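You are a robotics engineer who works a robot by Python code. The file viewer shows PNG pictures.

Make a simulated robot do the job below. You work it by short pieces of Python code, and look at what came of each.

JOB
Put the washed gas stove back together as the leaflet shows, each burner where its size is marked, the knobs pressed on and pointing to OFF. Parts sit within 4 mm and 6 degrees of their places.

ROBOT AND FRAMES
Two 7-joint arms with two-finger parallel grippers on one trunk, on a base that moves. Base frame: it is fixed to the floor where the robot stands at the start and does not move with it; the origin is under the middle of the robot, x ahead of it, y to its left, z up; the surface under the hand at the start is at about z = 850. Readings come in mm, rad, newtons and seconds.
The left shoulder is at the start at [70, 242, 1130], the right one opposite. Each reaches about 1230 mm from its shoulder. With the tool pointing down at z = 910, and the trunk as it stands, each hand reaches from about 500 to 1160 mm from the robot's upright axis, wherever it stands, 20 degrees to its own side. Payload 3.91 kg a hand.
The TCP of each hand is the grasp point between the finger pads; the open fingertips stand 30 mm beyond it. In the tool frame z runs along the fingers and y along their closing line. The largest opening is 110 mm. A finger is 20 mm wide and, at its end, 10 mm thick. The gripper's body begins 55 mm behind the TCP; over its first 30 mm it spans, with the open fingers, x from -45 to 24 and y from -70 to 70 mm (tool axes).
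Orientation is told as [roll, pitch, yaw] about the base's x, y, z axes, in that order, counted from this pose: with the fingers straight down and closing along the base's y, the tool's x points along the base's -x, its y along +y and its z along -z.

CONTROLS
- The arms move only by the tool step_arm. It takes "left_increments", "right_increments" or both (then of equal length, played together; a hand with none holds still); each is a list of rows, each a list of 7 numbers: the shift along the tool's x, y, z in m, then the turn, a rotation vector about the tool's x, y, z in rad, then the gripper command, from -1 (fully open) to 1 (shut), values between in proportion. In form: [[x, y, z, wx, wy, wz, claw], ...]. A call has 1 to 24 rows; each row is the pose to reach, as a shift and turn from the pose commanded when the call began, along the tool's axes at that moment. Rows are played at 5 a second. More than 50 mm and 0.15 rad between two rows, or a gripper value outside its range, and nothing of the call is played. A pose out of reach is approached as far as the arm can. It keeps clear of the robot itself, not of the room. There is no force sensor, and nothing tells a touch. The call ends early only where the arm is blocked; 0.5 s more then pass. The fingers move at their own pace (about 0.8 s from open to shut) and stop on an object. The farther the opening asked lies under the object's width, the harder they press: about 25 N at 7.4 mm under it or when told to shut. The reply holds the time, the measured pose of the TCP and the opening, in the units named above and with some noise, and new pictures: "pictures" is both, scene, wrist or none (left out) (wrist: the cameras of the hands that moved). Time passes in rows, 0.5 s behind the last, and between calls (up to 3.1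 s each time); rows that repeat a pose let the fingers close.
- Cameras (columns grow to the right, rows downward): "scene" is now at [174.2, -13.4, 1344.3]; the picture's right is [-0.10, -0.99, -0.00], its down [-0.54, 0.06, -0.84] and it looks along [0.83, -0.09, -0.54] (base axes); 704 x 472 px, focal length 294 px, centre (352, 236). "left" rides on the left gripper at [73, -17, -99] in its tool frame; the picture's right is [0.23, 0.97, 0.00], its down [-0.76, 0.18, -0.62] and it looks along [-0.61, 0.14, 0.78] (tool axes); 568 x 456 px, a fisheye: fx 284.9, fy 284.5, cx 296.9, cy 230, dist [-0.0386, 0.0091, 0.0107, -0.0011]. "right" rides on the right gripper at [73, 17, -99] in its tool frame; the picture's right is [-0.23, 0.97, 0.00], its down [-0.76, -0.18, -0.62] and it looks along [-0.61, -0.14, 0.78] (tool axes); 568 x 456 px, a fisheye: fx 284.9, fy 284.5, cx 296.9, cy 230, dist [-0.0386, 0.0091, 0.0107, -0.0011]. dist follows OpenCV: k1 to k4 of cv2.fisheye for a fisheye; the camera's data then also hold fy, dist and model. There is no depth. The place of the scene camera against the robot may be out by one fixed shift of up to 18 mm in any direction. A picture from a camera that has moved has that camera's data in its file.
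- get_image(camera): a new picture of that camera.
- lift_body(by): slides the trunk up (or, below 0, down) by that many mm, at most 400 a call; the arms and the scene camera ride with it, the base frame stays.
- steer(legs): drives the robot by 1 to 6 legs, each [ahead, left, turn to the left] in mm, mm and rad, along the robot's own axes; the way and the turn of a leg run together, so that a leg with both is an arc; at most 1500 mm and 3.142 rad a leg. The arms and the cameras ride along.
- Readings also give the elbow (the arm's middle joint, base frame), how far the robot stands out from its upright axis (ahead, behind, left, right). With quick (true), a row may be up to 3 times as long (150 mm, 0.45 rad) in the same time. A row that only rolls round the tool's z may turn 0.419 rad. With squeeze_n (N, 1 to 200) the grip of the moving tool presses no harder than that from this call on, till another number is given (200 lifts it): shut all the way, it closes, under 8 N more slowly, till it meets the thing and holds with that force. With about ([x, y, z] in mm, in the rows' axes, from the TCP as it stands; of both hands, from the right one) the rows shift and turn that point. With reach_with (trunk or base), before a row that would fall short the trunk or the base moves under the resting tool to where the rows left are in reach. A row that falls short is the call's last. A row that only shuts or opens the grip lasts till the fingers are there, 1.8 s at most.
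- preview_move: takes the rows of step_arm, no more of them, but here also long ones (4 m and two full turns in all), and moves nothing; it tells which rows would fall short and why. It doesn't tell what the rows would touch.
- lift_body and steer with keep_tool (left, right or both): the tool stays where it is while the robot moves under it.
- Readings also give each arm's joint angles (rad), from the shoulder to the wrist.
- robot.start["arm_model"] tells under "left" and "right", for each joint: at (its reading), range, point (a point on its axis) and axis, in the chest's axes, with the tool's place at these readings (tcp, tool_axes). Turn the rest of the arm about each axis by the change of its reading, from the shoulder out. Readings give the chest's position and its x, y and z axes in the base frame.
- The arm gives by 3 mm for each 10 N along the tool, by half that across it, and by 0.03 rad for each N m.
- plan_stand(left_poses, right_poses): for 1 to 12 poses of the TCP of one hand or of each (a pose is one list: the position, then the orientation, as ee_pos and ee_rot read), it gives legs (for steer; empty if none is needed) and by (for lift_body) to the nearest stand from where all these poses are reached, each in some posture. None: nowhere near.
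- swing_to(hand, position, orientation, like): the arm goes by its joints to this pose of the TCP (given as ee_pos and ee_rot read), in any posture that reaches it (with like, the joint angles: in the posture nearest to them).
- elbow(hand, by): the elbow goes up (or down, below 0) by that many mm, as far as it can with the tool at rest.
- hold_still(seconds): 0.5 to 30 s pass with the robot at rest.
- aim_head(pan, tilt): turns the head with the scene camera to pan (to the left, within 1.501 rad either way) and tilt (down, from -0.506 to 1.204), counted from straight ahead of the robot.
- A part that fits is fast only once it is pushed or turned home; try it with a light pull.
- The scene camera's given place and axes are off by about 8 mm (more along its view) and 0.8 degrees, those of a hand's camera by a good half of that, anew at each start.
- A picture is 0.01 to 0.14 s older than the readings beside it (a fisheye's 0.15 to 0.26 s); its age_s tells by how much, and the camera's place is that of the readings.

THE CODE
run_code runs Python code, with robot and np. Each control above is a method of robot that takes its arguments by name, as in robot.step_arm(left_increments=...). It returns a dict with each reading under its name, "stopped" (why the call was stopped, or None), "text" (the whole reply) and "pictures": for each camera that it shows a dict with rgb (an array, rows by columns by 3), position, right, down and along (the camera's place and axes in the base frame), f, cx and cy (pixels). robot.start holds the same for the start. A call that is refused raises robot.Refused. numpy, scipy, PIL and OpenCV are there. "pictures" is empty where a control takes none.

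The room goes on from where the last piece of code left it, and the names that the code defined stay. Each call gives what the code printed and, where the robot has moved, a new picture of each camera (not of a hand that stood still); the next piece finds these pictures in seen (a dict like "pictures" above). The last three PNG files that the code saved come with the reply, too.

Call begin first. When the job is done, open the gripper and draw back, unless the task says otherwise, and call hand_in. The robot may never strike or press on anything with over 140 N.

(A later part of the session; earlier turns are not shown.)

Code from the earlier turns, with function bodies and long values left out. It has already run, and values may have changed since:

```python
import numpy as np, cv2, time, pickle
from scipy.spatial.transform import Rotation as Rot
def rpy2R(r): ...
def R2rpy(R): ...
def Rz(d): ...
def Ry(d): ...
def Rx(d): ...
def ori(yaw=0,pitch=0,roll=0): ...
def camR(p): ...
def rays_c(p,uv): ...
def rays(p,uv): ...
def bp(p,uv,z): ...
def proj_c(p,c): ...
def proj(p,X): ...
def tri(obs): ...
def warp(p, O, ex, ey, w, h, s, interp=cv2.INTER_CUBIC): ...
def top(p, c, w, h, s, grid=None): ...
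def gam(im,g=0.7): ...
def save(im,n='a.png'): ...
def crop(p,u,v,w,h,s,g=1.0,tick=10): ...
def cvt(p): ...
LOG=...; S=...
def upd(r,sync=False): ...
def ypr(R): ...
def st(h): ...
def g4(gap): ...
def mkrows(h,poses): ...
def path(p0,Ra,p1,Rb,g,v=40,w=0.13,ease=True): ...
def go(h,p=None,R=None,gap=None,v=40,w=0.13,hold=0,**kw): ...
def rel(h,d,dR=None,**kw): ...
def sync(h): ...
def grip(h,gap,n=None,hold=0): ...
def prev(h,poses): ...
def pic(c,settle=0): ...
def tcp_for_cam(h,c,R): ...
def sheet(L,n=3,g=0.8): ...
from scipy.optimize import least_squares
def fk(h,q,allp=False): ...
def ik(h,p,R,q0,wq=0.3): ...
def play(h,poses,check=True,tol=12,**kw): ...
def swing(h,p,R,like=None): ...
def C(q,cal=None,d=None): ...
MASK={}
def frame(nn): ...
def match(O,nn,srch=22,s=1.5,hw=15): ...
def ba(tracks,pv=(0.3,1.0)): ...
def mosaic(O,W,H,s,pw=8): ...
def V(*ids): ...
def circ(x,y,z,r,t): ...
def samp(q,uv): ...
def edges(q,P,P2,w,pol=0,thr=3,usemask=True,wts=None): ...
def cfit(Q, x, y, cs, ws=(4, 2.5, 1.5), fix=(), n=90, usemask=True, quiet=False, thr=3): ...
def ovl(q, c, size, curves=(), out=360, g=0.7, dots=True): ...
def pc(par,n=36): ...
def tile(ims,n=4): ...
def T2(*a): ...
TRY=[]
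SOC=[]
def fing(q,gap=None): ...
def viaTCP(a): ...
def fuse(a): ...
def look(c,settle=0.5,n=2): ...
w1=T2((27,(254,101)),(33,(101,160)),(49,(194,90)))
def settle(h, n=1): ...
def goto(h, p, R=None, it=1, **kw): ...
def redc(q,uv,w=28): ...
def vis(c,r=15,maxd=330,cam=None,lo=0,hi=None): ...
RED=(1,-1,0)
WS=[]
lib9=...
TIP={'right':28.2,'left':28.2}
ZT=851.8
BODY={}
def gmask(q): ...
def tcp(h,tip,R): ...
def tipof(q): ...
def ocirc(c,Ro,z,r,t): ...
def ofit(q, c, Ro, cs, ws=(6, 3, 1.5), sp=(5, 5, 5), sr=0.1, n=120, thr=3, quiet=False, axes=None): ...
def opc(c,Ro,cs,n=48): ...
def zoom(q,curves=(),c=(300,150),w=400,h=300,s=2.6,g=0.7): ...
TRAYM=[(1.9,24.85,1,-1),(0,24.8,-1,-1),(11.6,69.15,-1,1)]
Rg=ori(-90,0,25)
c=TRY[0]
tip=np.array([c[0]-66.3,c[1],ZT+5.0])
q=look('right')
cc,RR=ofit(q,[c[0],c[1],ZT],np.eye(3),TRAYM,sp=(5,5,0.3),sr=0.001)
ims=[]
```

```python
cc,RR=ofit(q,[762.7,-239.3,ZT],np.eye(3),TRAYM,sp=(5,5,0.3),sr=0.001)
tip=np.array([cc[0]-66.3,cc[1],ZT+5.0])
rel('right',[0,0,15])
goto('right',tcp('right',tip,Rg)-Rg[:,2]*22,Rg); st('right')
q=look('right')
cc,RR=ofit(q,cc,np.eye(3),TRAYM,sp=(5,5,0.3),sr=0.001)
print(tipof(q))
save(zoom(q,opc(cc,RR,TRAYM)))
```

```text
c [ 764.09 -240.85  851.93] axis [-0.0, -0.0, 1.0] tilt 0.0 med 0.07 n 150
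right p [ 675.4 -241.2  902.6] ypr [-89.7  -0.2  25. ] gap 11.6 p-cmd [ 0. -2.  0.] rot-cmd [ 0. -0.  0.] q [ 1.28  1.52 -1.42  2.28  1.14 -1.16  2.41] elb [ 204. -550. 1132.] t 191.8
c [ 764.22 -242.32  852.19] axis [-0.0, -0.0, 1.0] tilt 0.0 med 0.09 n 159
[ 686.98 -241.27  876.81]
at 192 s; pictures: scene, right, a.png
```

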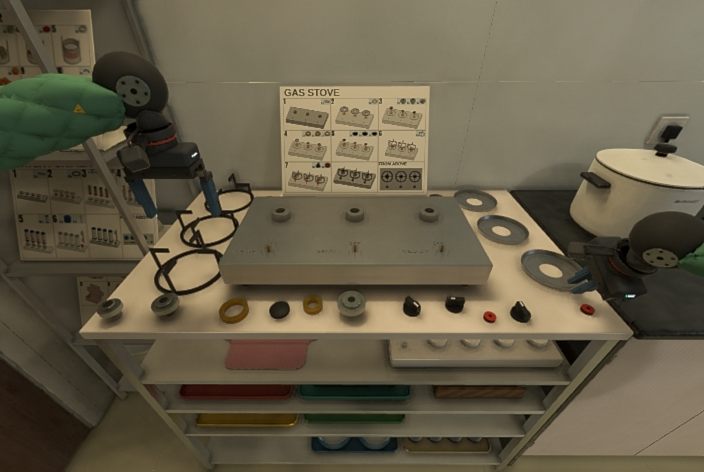

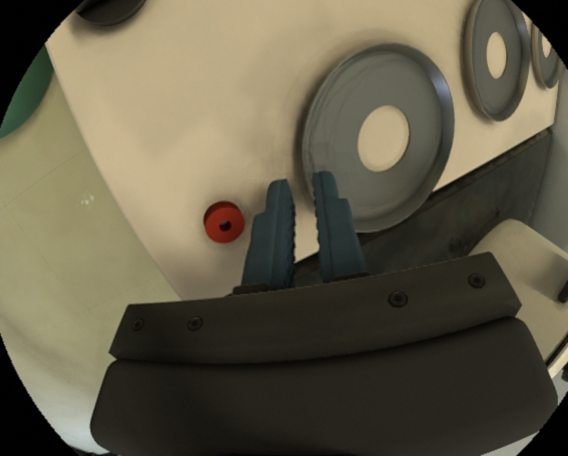

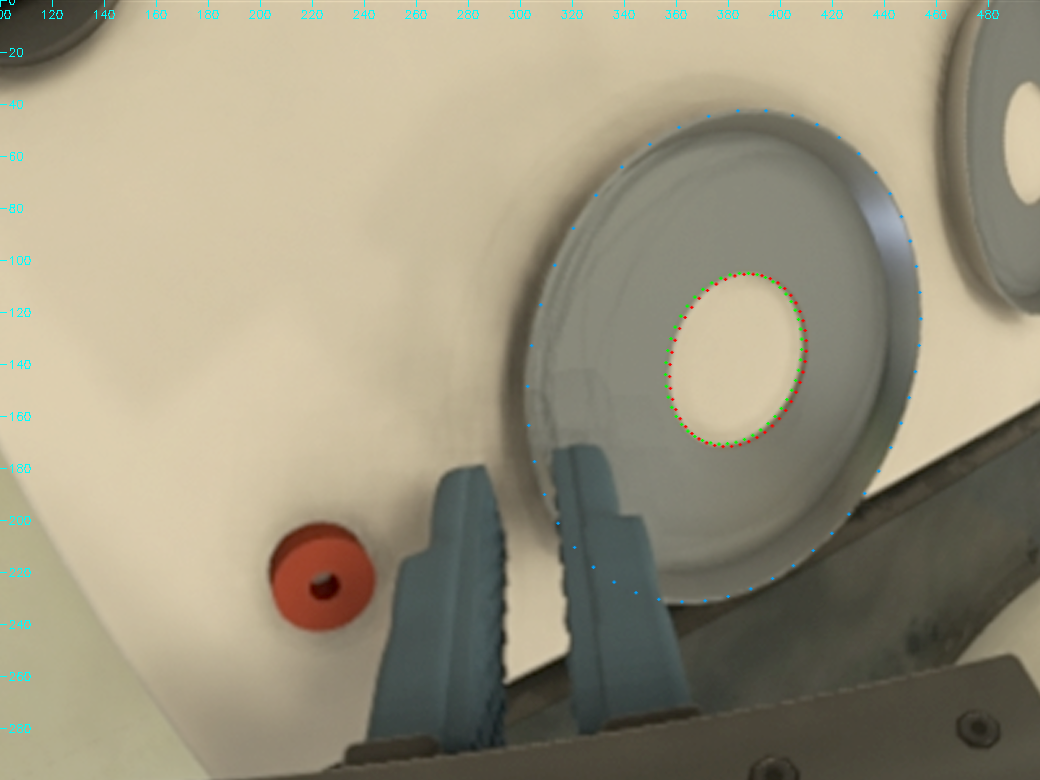

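```python
tip=np.array([cc[0]-65.8,cc[1],ZT+5.0])
rel('right',tip-tipof(q),v=8)
q=look('right'); c2,_=ofit(q,cc,np.eye(3),TRAYM,sp=(5,5,0.3),sr=0.001); print(tipof(q),tipof(q)-c2); i1=zoom(q,opc(c2,RR,TRAYM),c=(340,170),w=300,h=260)
grip('right',0,hold=3); st('right')
q=look('right'); c2,R2=ofit(q,c2,np.eye(3),TRAYM); print(tipof(q)-c2); i2=zoom(q,opc(c2,R2,TRAYM),c=(340,170),w=300,h=260)
rel('right',[0,0,25],v=6)
q=look('right'); c3,R3=ofit(q,c2+[0,0,25],R2,TRAYM,ws=(10,6,3,1.5)); print(tipof(q)-c3); i3=zoom(q,opc(c3,R3,TRAYM),c=(340,170),w=300,h=260); st('right')
save(tile([i1,i2,i3],2))
```

```text
c [ 764.62 -241.67  852.12] axis [0.0, -0.0, 1.0] tilt 0.0 med 0.08 n 157
[ 697.37 -241.54  858.45] [-67.25   0.13   6.33]
right p [ 686.9 -240.1  884. ] ypr [-89.7  -0.4  25.2] gap 4.4 p-cmd [0.1 0.2 1.4] rot-cmd [-0.2 -0.1  0. ] q [ 1.25  1.5  -1.43  2.25  1.1  -1.14  2.42] elb [ 217. -551. 1127.] t 195.3
c [ 763.76 -240.02  853.05] axis [-0.003, -0.003, 1.0] tilt 0.3 med 0.07 n 156
[-64.91  -0.44   6.12]
c [ 763.83 -242.72  876.05] axis [-0.004, -0.06, 0.998] tilt 3.4 med 0.40 n 81
[-64.69   0.39   5.86]
right p [ 686.7 -241.3  907.2] ypr [-89.6  -0.1  25. ] gap 4.4 p-cmd [-0.1 -1.  -0.4] rot-cmd [ 0.1 -0.   0.1] q [ 1.27  1.5  -1.4   2.25  1.15 -1.17  2.4 ] elb [ 213. -553. 1130.] t 198.0
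at 198 s; pictures: scene, right, a.png
```

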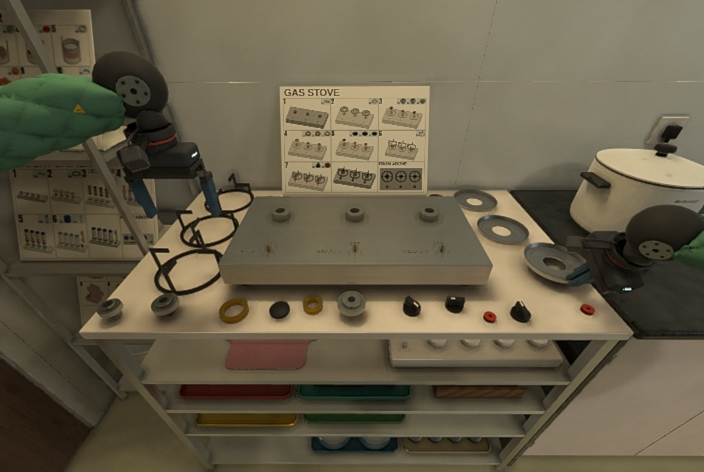

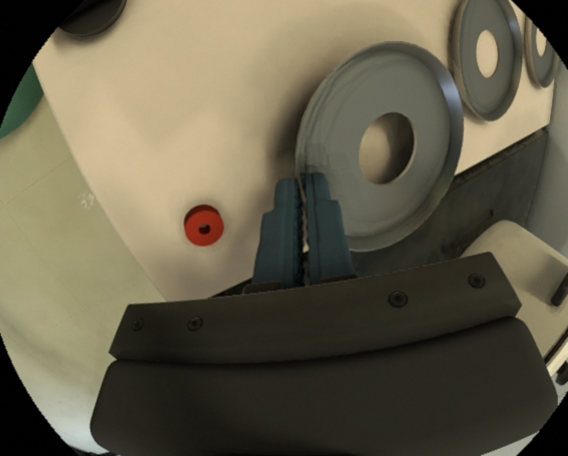

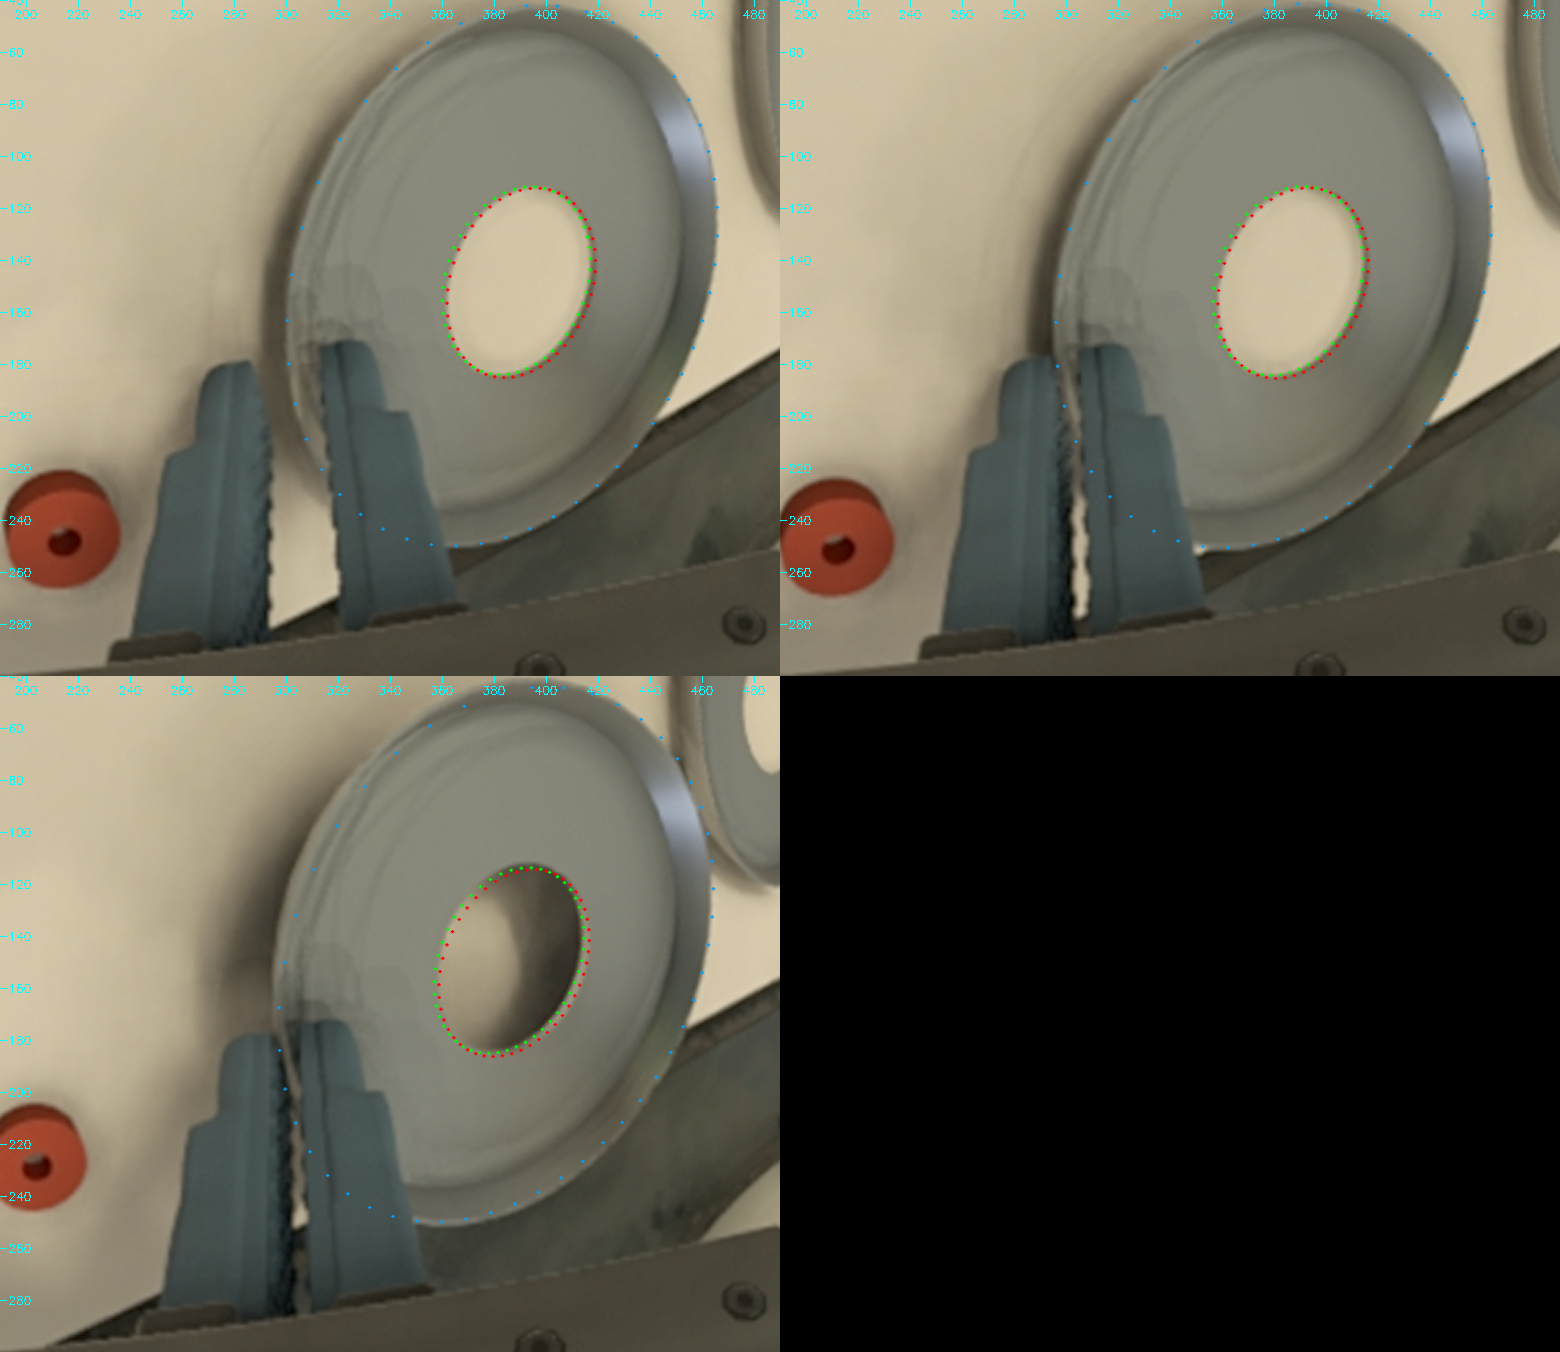

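```python
def inhand(q,c,Ro): return q['tR'].T@(c-q['tp']),q['tR'].T@Ro
def held(q,H): return q['tp']+q['tR']@H[0],q['tR']@H[1]
def tcp_for(H,c,R): return np.array(c,float)-R@H[0]
H=inhand(C(LOG[-2]),c2,R2)
go('left',[640,740,1100],ori(0,0))
rel('right',[0,0,120],v=20)
q=look('right'); c3,R3=ofit(q,*held(q,H),TRAYM,ws=(3,2,1.5),sp=(2,2,2)); print(tipof(q)-c3); i1=zoom(q,opc(c3,R3,TRAYM),c=(340,170),w=300,h=260)
H=inhand(q,c3,R3); print(H[0])
s=SOC[0]
go('right',tcp_for(H,[s[0],s[1],1000],Rg),Rg,v=30); st('right')
goto('right',tcp_for(H,[s[0],s[1],966],Rg),Rg,v=12)
q=look('right'); c4,R4=held(q,H); print(c4,R4[:,2])
i2=zoom(q,opc(c4,R4,TRAYM)+pc(s)+[circ(s[0],s[1],956,23.5,np.linspace(0,6.28,40))],c=(340,170),w=300,h=260)
save(tile([i1,i2],2))
```

```text
c [ 764.21 -240.26  995.57] axis [-0.003, -0.005, 1.0] tilt 0.3 med 0.16 n 103
[-65.38  -0.5    7.  ]
[ 0.16 56.27 62.22]
right p [ 797.4  428.3 1033.8] ypr [-89.9   0.2  25. ] gap 4.4 p-cmd [ 0.1 -0.1  1.2] rot-cmd [0.2 0.  0.1] q [ 1.41  0.14 -1.27  1.76  1.   -1.84  3.02] elb [ 674.  -58. 1068.] t 209.1
[873.94 428.07 965.98] [ 0.   -0.01  1.  ]
at 212 s; pictures: scene, right, left, a.png
```

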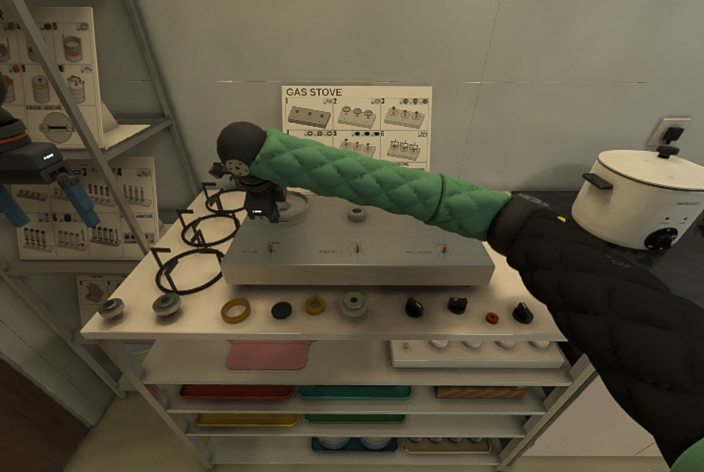

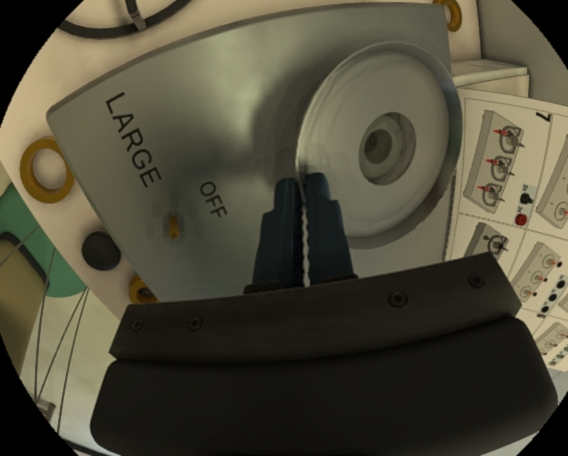

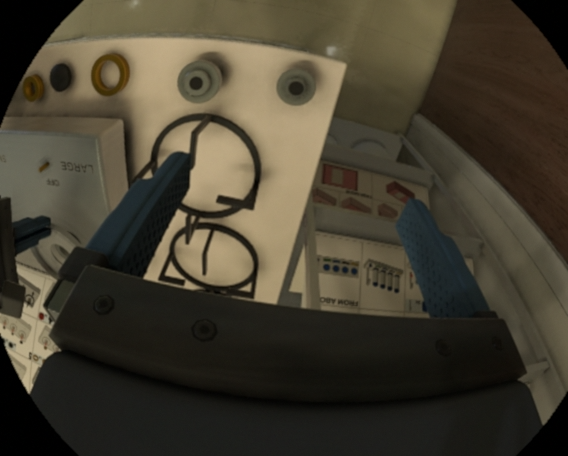

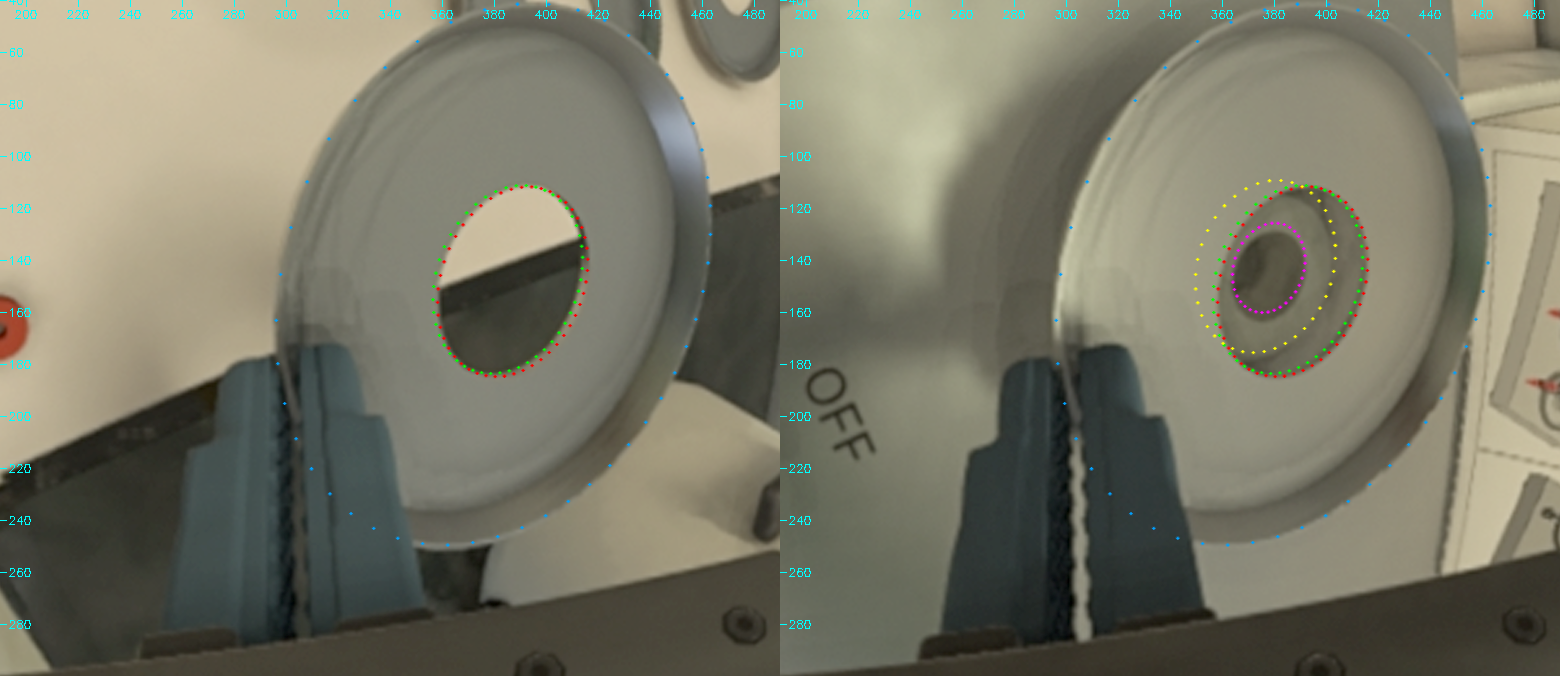

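```python
Rp=ori(-65,0,25)
go('right',tcp_for(H,[s[0],s[1],968],Rp),Rp,v=12,w=0.08); st('right')
SOCM=[(0,12.3,0,1)]
def socket(q,s): return ofit(q,[s[0],s[1],956],np.eye(3),SOCM,ws=(5,3,1.5),sp=(5,5,0.3),sr=0.001)[0]
def align(h,H,tgt,z,n=3,tol=0.5):
    for i in range(n):
        q=look(h); c,Ro=held(q,H); t=tgt(q); e=np.r_[t[:2]-c[:2],z-(c[2]-t[2])]
        print(' align e',e.round(2),'tilt %.1f'%np.degrees(np.arccos(Ro[2,2])))
        if np.linalg.norm(e[:2])<tol and abs(e[2])<1.5: break
        if i<n-1: rel(h,e,v=8)
    return q,c,Ro,t
q,c4,R4,t_=align('right',H,lambda q:socket(q,s),4,n=4)
c5,R5=ofit(q,c4,R4,[(1.9,24.85,1,0),(1.9,24.85,-1,1),(11.6,69.15,-1,0)],ws=(2,1.5),sp=(1,1,1))
save(zoom(q,opc(c4,R4,TRAYM)+opc(t_,np.eye(3),[(0,12.3),(0,23.5)]),c=(370,150),w=200,h=200,s=4)); st('right')
```

```text
right p [ 804.7  395.6 1001.8] ypr [-65.2  -0.1  25.1] gap 4.4 p-cmd [ 0.2 -0.3  1.2] rot-cmd [-0.1 -0.1 -0.2] q [ 1.35  0.26 -1.27  1.83  1.03 -1.64  2.59] elb [ 660. -121. 1045.] t 213.7
c [874.88 427.45 956.02] axis [-0.0, -0.0, 1.0] tilt 0.0 med 0.08 n 120
 align e [-0.36 -0.1  -9.02] tilt 0.5
c [874.88 427.43 955.94] axis [0.0, -0.0, 1.0] tilt 0.0 med 0.07 n 120
 align e [-0.9   0.74  0.42] tilt 0.5
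c [874.45 426.36 955.97] axis [0.0, -0.0, 1.0] tilt 0.0 med 0.06 n 120
 align e [ 0.81 -0.29 -0.51] tilt 0.5
c [875.3  426.83 956.08] axis [-0.0, 0.0, 1.0] tilt 0.0 med 0.10 n 120
 align e [ 0.23  0.64 -1.22] tilt 0.5
c [875.12 426.05 960.92] axis [0.009, -0.004, 1.0] tilt 0.6 med 0.23 n 174
right p [804.  394.2 993.6] ypr [-65.4  -0.1  24.9] gap 4.4 p-cmd [-0.1 -1.9  2.1] rot-cmd [-0.1  0.1 -0.4] q [ 1.35  0.27 -1.28  1.84  1.03 -1.62  2.59] elb [ 661. -124. 1042.] t 218.5
at 219 s; pictures: scene, right, a.png
```

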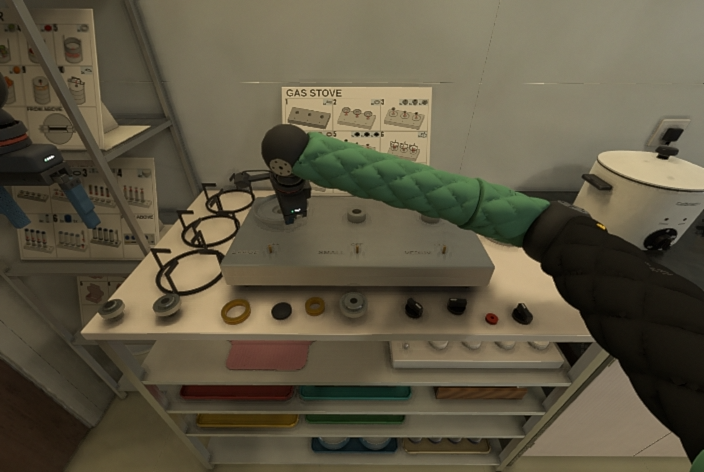

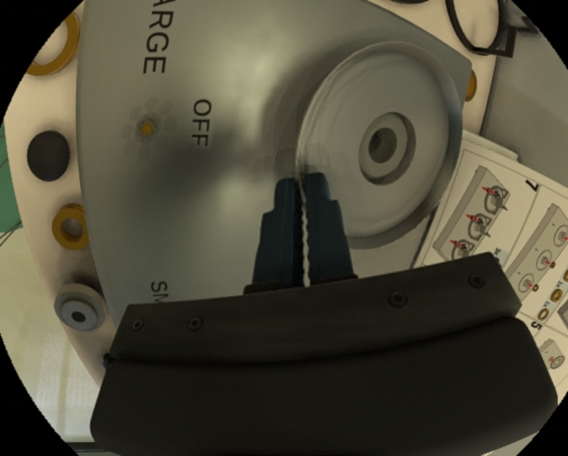

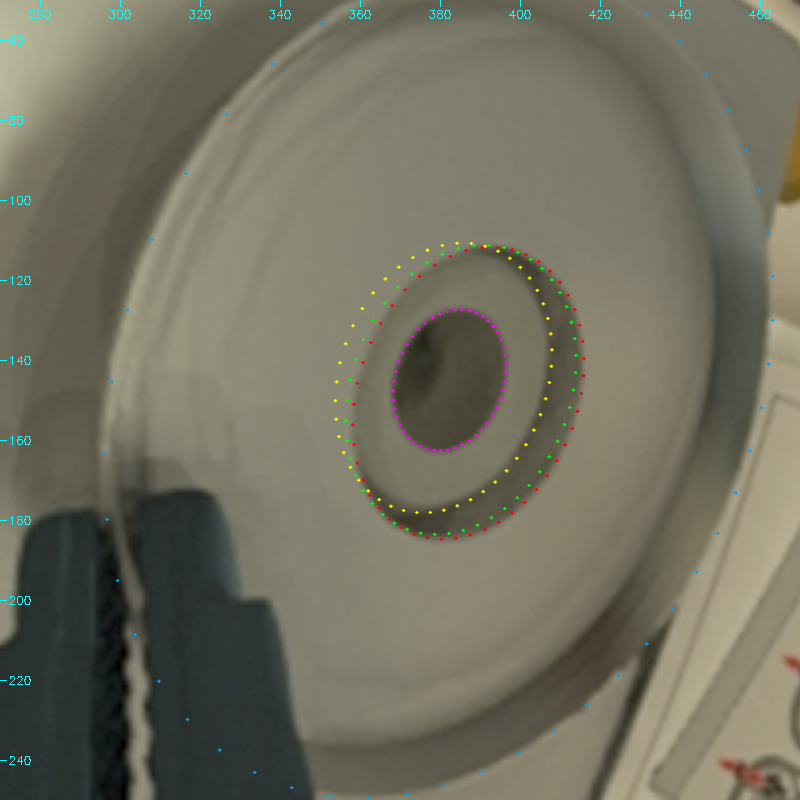

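```python
TRAYH=[(1.9,24.85,-1,0),(11.6,69.15,-1,0)]
rel('right',[0.2,0.4,-10],v=4)
ims=[]
for dz in (-9,-3,-2,-2,0):
    q=look('right'); c,Ro=held(q,H); t_=socket(q,s); print('rel',(c-t_).round(2),'cmd',S['right']['cp'].round(1),'p-cmd',(q['tp']-S['right']['cp']).round(1))
    ims.append(zoom(q,opc(c,Ro,TRAYM),c=(370,150),w=220,h=220,s=2.4))
    if q['tp'][2]-S['right']['cp'][2]>4.5: break
    if dz: rel('right',[0,0,dz],v=4)
save(tile(ims,3))
```

```text
c [874.37 427.34 955.96] axis [0.0, -0.0, 1.0] tilt 0.0 med 0.06 n 120
rel [ 0.25  0.15 -6.05] cmd [804.3 396.6 981.5] p-cmd [ 0.2 -1.5  1.1]
c [875.28 427.38 956.02] axis [0.0, -0.0, 1.0] tilt 0.0 med 0.08 n 120
rel [ -0.1   -0.01 -14.89] cmd [804.3 396.6 972.5] p-cmd [ 0.8 -1.6  1.4]
c [874.67 427.01 955.99] axis [0.0, -0.0, 1.0] tilt 0.0 med 0.05 n 120
rel [  0.37  -0.1  -18.16] cmd [804.3 396.6 969.5] p-cmd [ 0.6 -2.   1.1]
c [874.54 427.15 955.93] axis [0.0, -0.0, 1.0] tilt 0.0 med 0.07 n 120
rel [ -0.38  -0.19 -19.91] cmd [804.3 396.6 967.5] p-cmd [-0.3 -2.   1.1]
c [874.16 426.77 955.83] axis [0.0, -0.0, 1.0] tilt 0.0 med 0.13 n 120
rel [  0.     1.02 -20.23] cmd [804.3 396.6 965.5] p-cmd [-0.1 -1.9  2.4]
at 225 s; pictures: scene, right, a.png
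```

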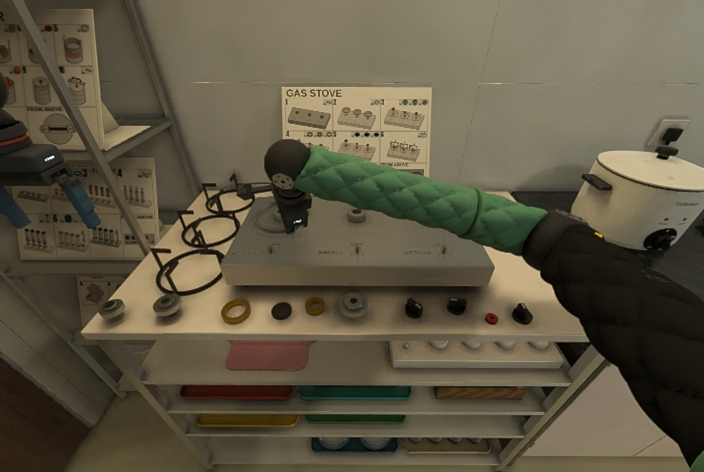

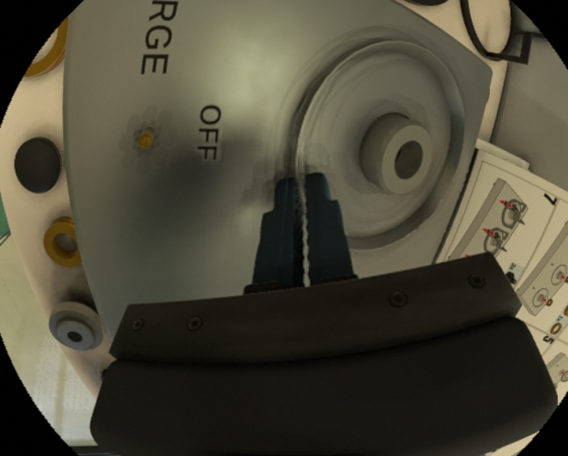

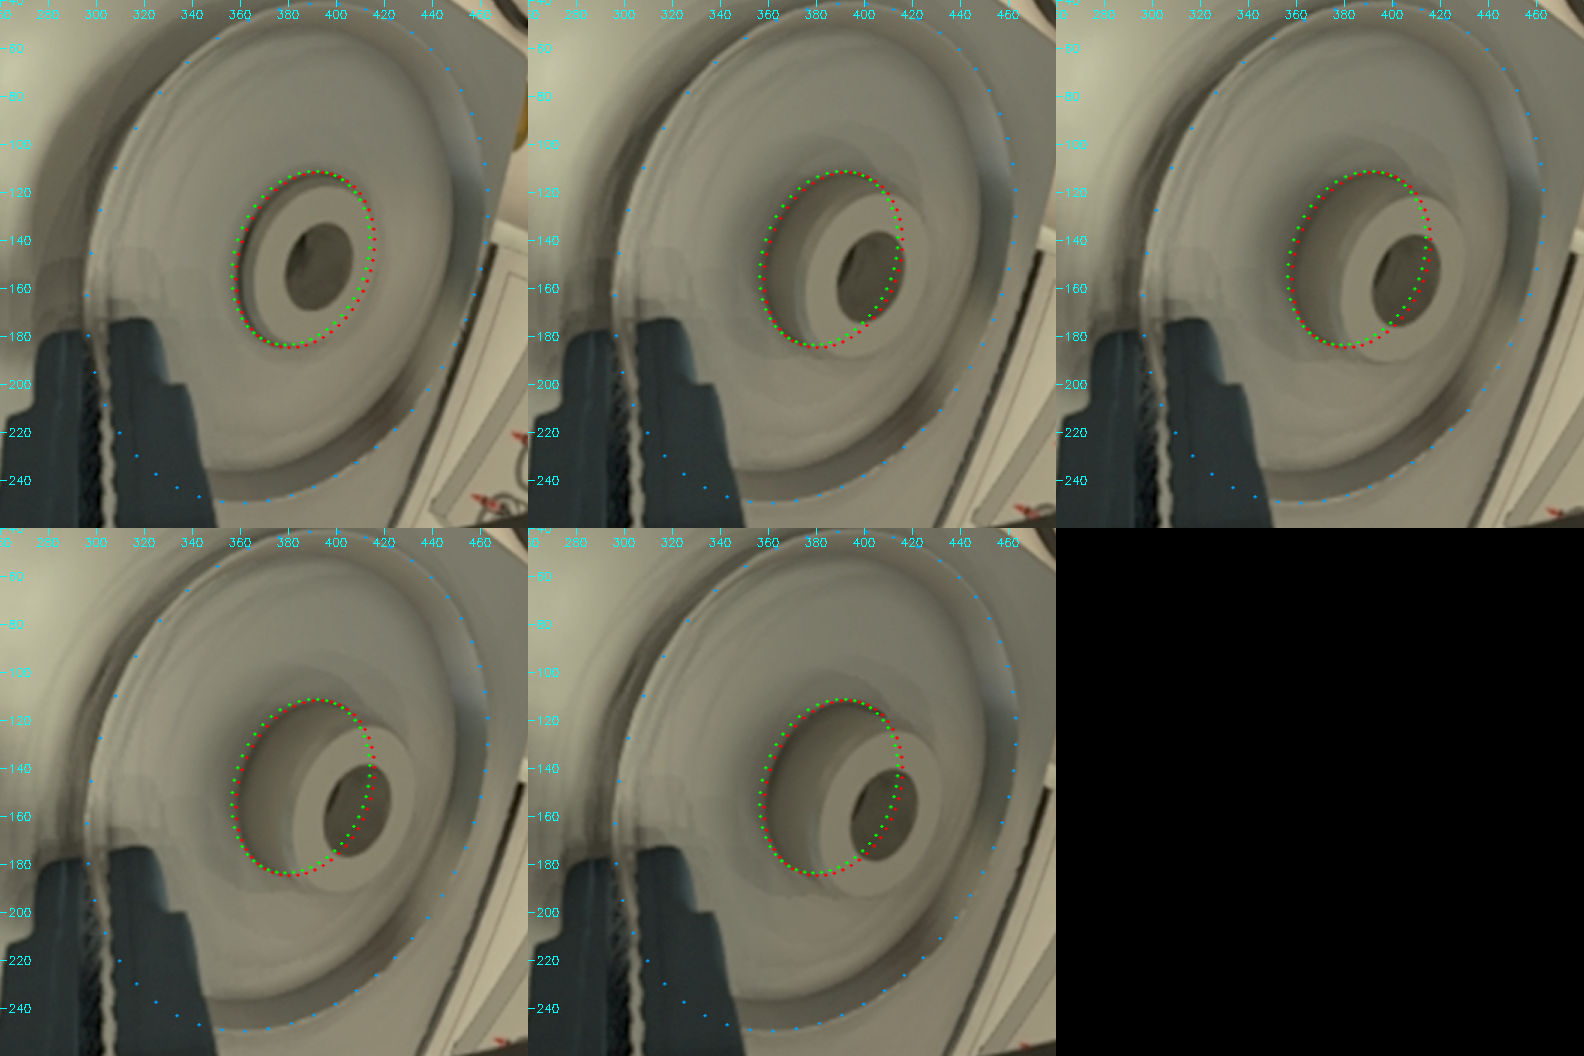

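```python
rel('right',[0,0,1.5]); grip('right',12,hold=2)
rel('right',-Rp[:,2]*25,v=8); rel('right',[0,0,60],v=20)
q=look('right'); i1=zoom(q,opc(np.array([s[0],s[1]-1,936]),np.eye(3),TRAYM),c=(340,130),w=300,h=260)
c=TRY[1]
go('right',[800,0,1060],Rp); go('right',[830,-187,1000],Rg); 
r=upd(robot.elbow(hand='right',by=60)); st('right')
def pick_tray(c,Rg,u):
    tip=np.array([c[0],c[1],ZT+5.0])-66.3*u
    go('right',tcp('right',tip,Rg)-Rg[:,2]*60,Rg,gap=12)
    q=look('right'); cc,_=ofit(q,[c[0],c[1],ZT],np.eye(3),TRAYM,sp=(5,5,0.3),sr=0.001)
    assert np.linalg.norm(cc[:2]-c[:2])<4
    rel('right',cc*[1,1,0]+[0,0,ZT+5]-66*u-Rg[:,2]*20-tipof(q),v=15)
    q=look('right'); cc,_=ofit(q,cc,np.eye(3),TRAYM,sp=(5,5,0.3),sr=0.001)
    return q,cc
q,cc=pick_tray(c,Rg,np.array([1.,0,0])); st('right')
save(tile([i1,zoom(q,opc(cc,np.eye(3),TRAYM),c=(340,130),w=300,h=260)],2))
```

```text
right p [ 830.  -188.7  999.5] ypr [-89.8   0.2  24.9] gap 12.3 p-cmd [ 0.  -1.7 -0.5] rot-cmd [0.2 0.1 0.2] q [ 1.49  1.22 -1.42  1.99  1.27 -1.33  2.37] elb [ 358. -513. 1135.] t 237.4
c [ 931.27 -189.    851.72] axis [0.0, -0.0, 1.0] tilt 0.0 med 0.06 n 176
c [ 932.73 -188.36  851.66] axis [0.0, -0.0, 1.0] tilt 0.0 med 0.07 n 175
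right p [ 846.8 -188.3  901.6] ypr [-89.8   0.3  24.8] gap 12.3 p-cmd [ 2.  -1.2  0.4] rot-cmd [0.3 0.2 0.2] q [ 1.41  1.19 -1.5   1.95  1.17 -1.19  2.4 ] elb [ 371. -505. 1112.] t 240.8
at 241 s; pictures: scene, right, a.png
```

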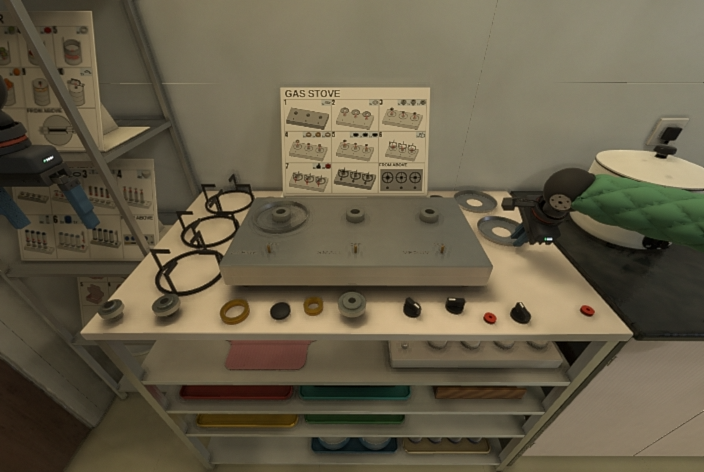

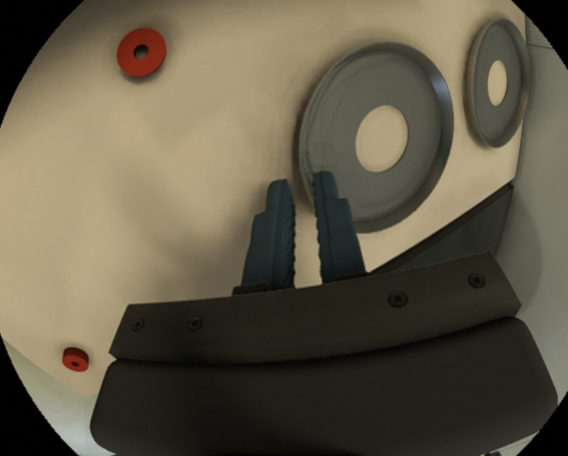

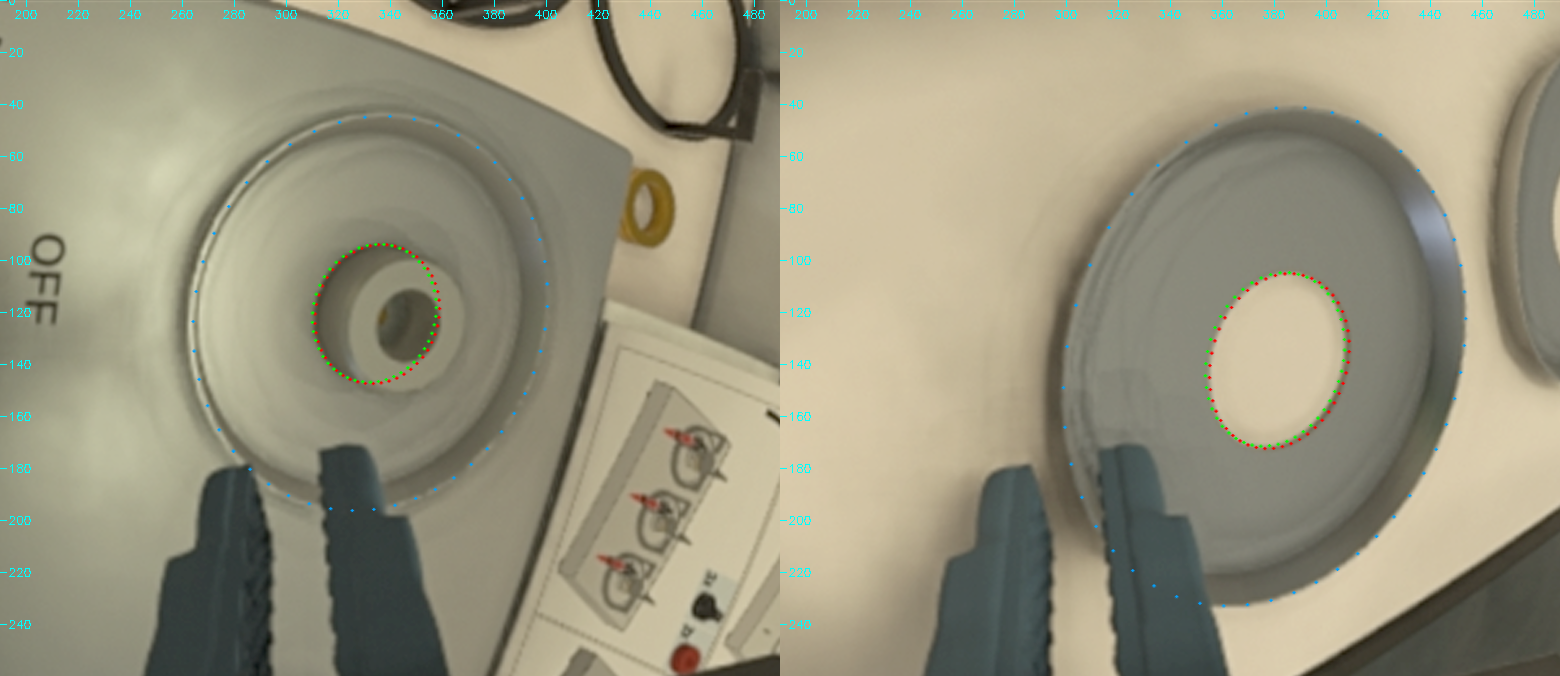

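```python
def grasp_tray(q,cc,u):
    rel('right',cc*[1,1,0]+[0,0,ZT+5]-65.8*u-tipof(q),v=8)
    grip('right',0,hold=3)
    q=look('right'); c2,R2=ofit(q,cc,np.eye(3),TRAYM); H=inhand(q,c2,R2); print('gap',q['gap'],tipof(q)-c2)
    rel('right',[0,0,25],v=6); rel('right',[0,0,110],v=20)
    q=look('right'); c3,R3=ofit(q,*held(q,H),TRAYM,ws=(3,2,1.5),sp=(2,2,2)); H2=inhand(q,c3,R3); print('gap',q['gap'],H[0],H2[0])
    assert q['gap']>2 and np.linalg.norm(H[0]-H2[0])<2.5
    return H2,zoom(q,opc(c3,R3,TRAYM),c=(370,150),w=220,h=220,s=3)
def over_socket(H,s,Rp):
    go('right',tcp_for(H,[s[0],s[1],1000],Rp),Rp,v=30)
    go('right',tcp_for(H,[s[0],s[1],968],Rp),Rp,v=12)
    q,c4,R4,t_=align('right',H,lambda q:socket(q,s),4,n=5,tol=0.6); st('right')
    return zoom(q,opc(c4,R4,TRAYM)+opc(t_,np.eye(3),[(0,12.3),(0,23.5)]),c=(370,150),w=220,h=220,s=3)
H,i1=grasp_tray(q,cc,np.array([1.,0,0])); s=SOC[1]
i2=over_socket(H,s,Rp); save(tile([i1,i2],2))
```

```text
c [ 930.02 -184.2   852.47] axis [0.002, -0.003, 1.0] tilt 0.2 med 0.06 n 177
gap 3.7 [-64.6   -3.05   6.36]
c [ 931.34 -185.72  984.46] axis [-0.005, -0.001, 1.0] tilt 0.3 med 0.17 n 156
gap 3.6 [ 2.96 55.79 61.39] [ 1.95 56.06 63.34]
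c [875.35 237.11 956.07] axis [-0.0, 0.0, 1.0] tilt 0.0 med 0.12 n 120
 align e [ 0.57 -0.15 -9.16] tilt 0.0
c [874.94 236.79 955.94] axis [0.0, -0.0, 1.0] tilt 0.0 med 0.07 n 120
 align e [0.22 0.51 0.82] tilt 0.0
right p [805.6 202.4 992.9] ypr [-64.9   0.1  24.9] gap 3.6 p-cmd [ 0.2 -1.7  0.3] rot-cmd [-0.   0.1  0.1] q [ 1.53  0.66 -1.49  2.03  1.22 -1.38  2.53] elb [ 591. -318. 1138.] t 255.9
at 256 s; pictures: scene, right, a.png
```

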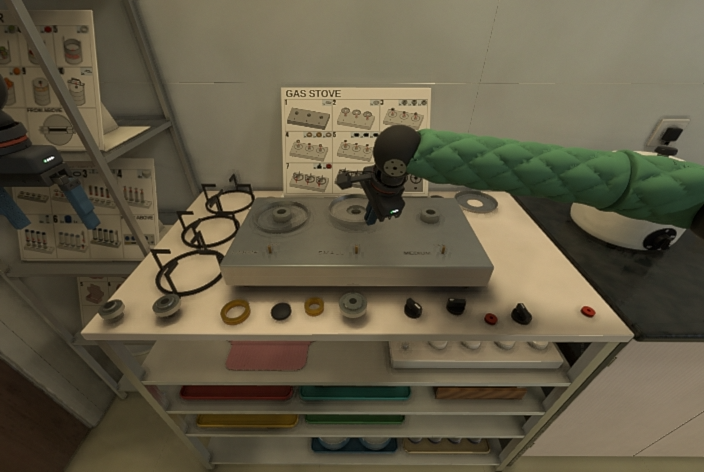

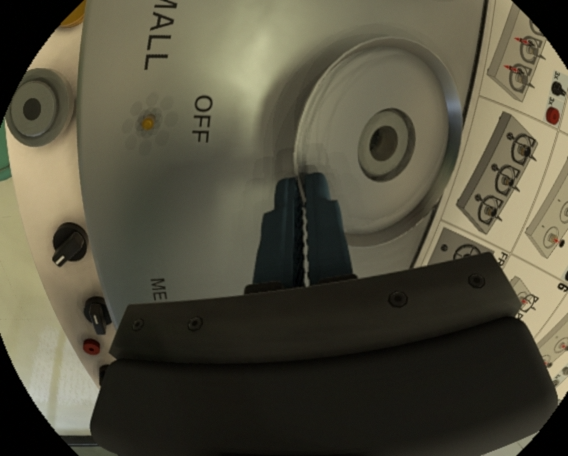

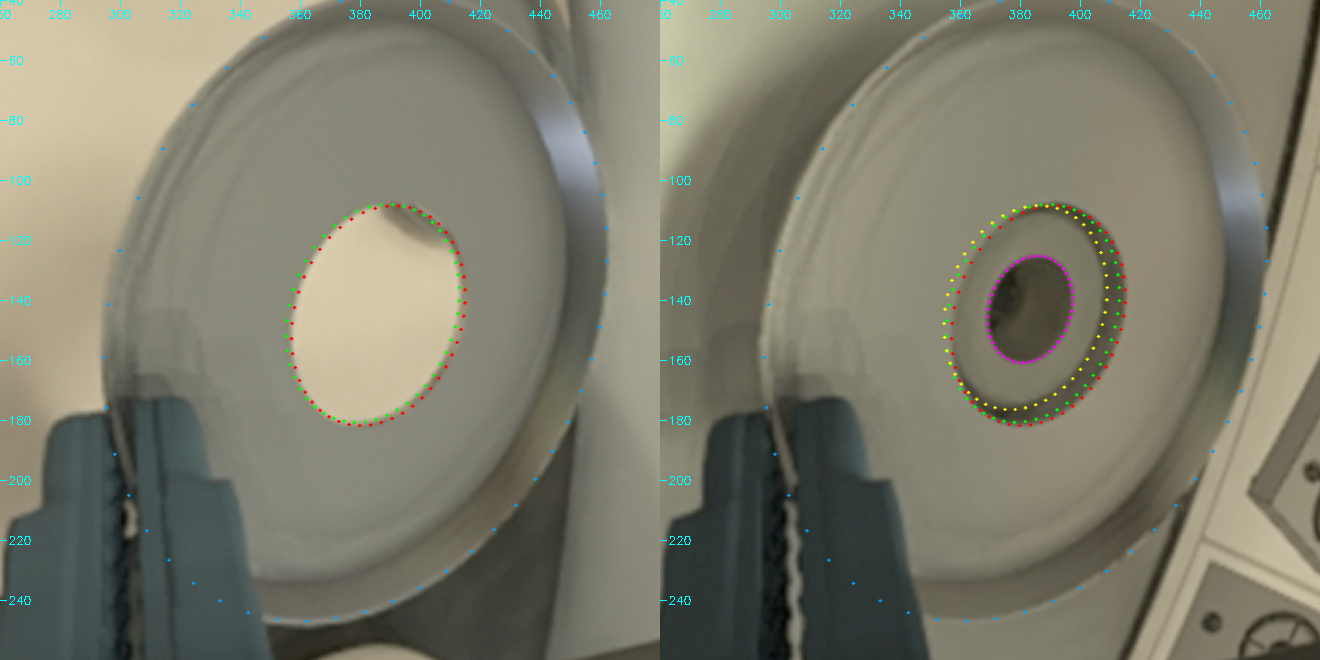

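```python
H=((H[0]+np.array([2.96,55.79,61.39]))/2,H[1])
def lower_tray(H,s):
    q=look('right'); ref=q['rgb'].astype(float); c,Ro=held(q,H); t_=socket(q,s); off=q['tp'][2]-S['right']['cp'][2]
    rel('right',np.r_[(t_-c)[:2],-6-(c-t_)[2]],v=4); ims=[]
    for k in range(3):
        q=look('right'); c,Ro=held(q,H); t_=socket(q,s); e=c-t_; lag=q['tp'][2]-S['right']['cp'][2]-off
        c2,R2=ofit(q,c,Ro,[(1.9,24.85,1,0),(11.6,69.15,-1,0)],ws=(3,1.5),sp=(1,1,1),quiet=True)
        print('rel',e.round(2),'lag %.1f'%lag,'slip',(c2-c).round(1),'tilt %.1f'%np.degrees(np.arccos(R2[2,2])))
        ims.append(zoom(q,opc(c,Ro,TRAYM),c=(370,150),w=220,h=220,s=2.4))
        if lag>3.5: break
        if k==0: rel('right',[0,0,-15-e[2]],v=4)
        if k==1: rel('right',[0,0,-20.3-e[2]],v=3)
    return ims,e
ims,e=lower_tray(H,s); save(tile(ims,3))
```

```text
c [874.96 236.99 955.97] axis [0.0, -0.0, 1.0] tilt 0.0 med 0.06 n 120
c [875.12 237.89 955.97] axis [0.0, -0.0, 1.0] tilt 0.0 med 0.07 n 120
rel [-0.01  0.46 -5.68] lag 0.3 slip [ 0.1  0.2 -0.6] tilt 0.8
c [875.88 237.05 956.09] axis [-0.0, 0.0, 1.0] tilt 0.0 med 0.09 n 120
rel [ -0.14   0.68 -14.5 ] lag 1.0 slip [ 0.1  0.  -1.1] tilt 0.4
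c [875.99 236.58 956.13] axis [-0.0, 0.0, 1.0] tilt 0.0 med 0.12 n 120
rel [ -0.84   0.5  -18.84] lag 2.2 slip [ 0.5  0.1 -0.8] tilt 0.7
at 261 s; pictures: scene, right, a.png
```

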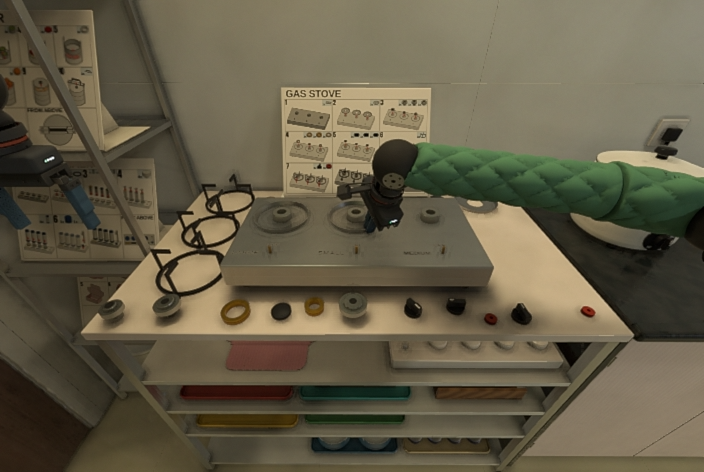

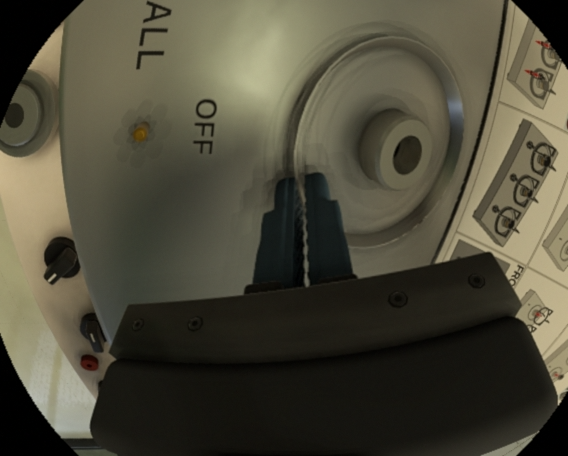

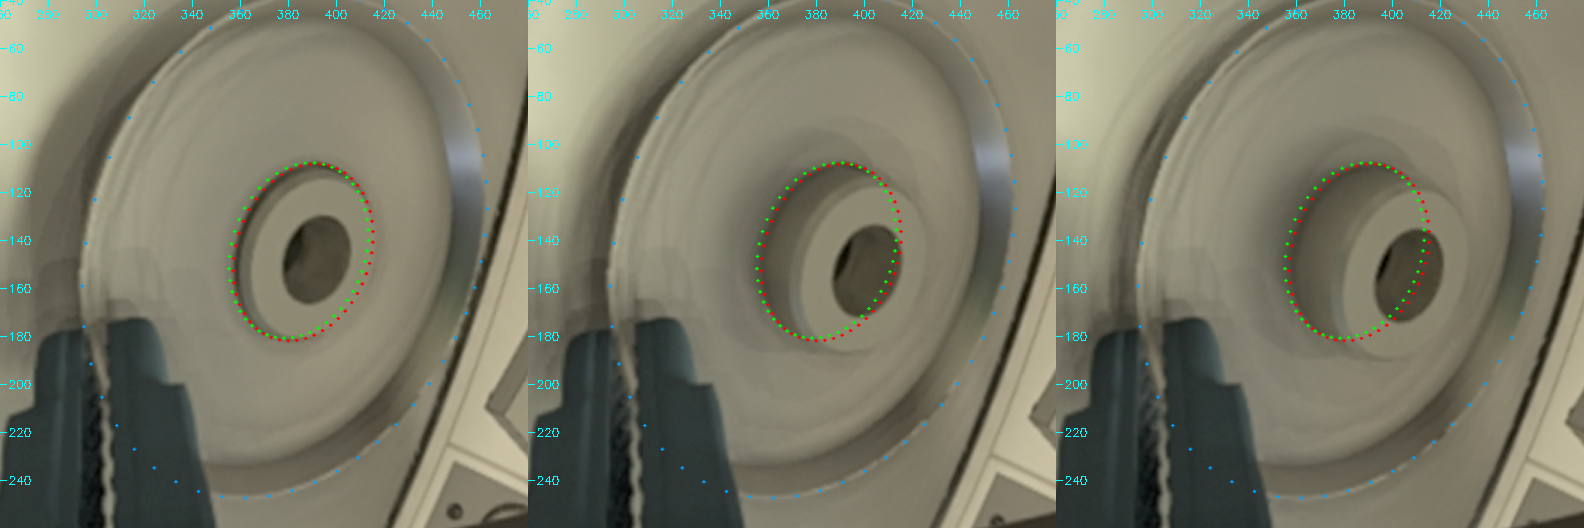

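```python
def release_tray(Rp):
    rel('right',[0,0,1.5]); grip('right',12,hold=2)
    rel('right',-Rp[:,2]*25,v=8); rel('right',[0,0,60],v=20)
release_tray(Rp)
q=look('right'); i1=zoom(q,opc(np.array([s[0],s[1]-1,936]),np.eye(3),TRAYM),c=(340,130),w=300,h=260)
go('right',[850,-150,1040],Rg); go('right',[990,-164,1000],Rg); st('right')
q,cc=pick_tray(TRY[2],Rg,np.array([1.,0,0])); st('right')
save(tile([i1,zoom(q,opc(cc,np.eye(3),TRAYM),c=(340,130),w=300,h=260)],2))
```

```text
right p [ 989.5 -165.1 1000. ] ypr [-90.2   0.3  24.9] gap 11.6 p-cmd [-0.5 -1.1  0. ] rot-cmd [ 0.3  0.1 -0.2] q [ 1.43  0.95 -1.32  1.61  1.23 -1.36  2.23] elb [ 479. -434. 1111.] t 271.0
c [1100.87 -165.7   851.74] axis [0.0, -0.0, 1.0] tilt 0.0 med 0.08 n 176
c [1100.97 -165.41  852.  ] axis [-0.0, 0.0, 1.0] tilt 0.0 med 0.13 n 172
right p [1013.2 -164.4  901. ] ypr [-90.    0.2  25.2] gap 11.6 p-cmd [-0.8 -1.   0.7] rot-cmd [ 0.2 -0.2 -0.1] q [ 1.33  0.91 -1.34  1.53  1.16 -1.23  2.22] elb [ 495. -421. 1072.] t 274.6
at 275 s; pictures: scene, right, a.png
```

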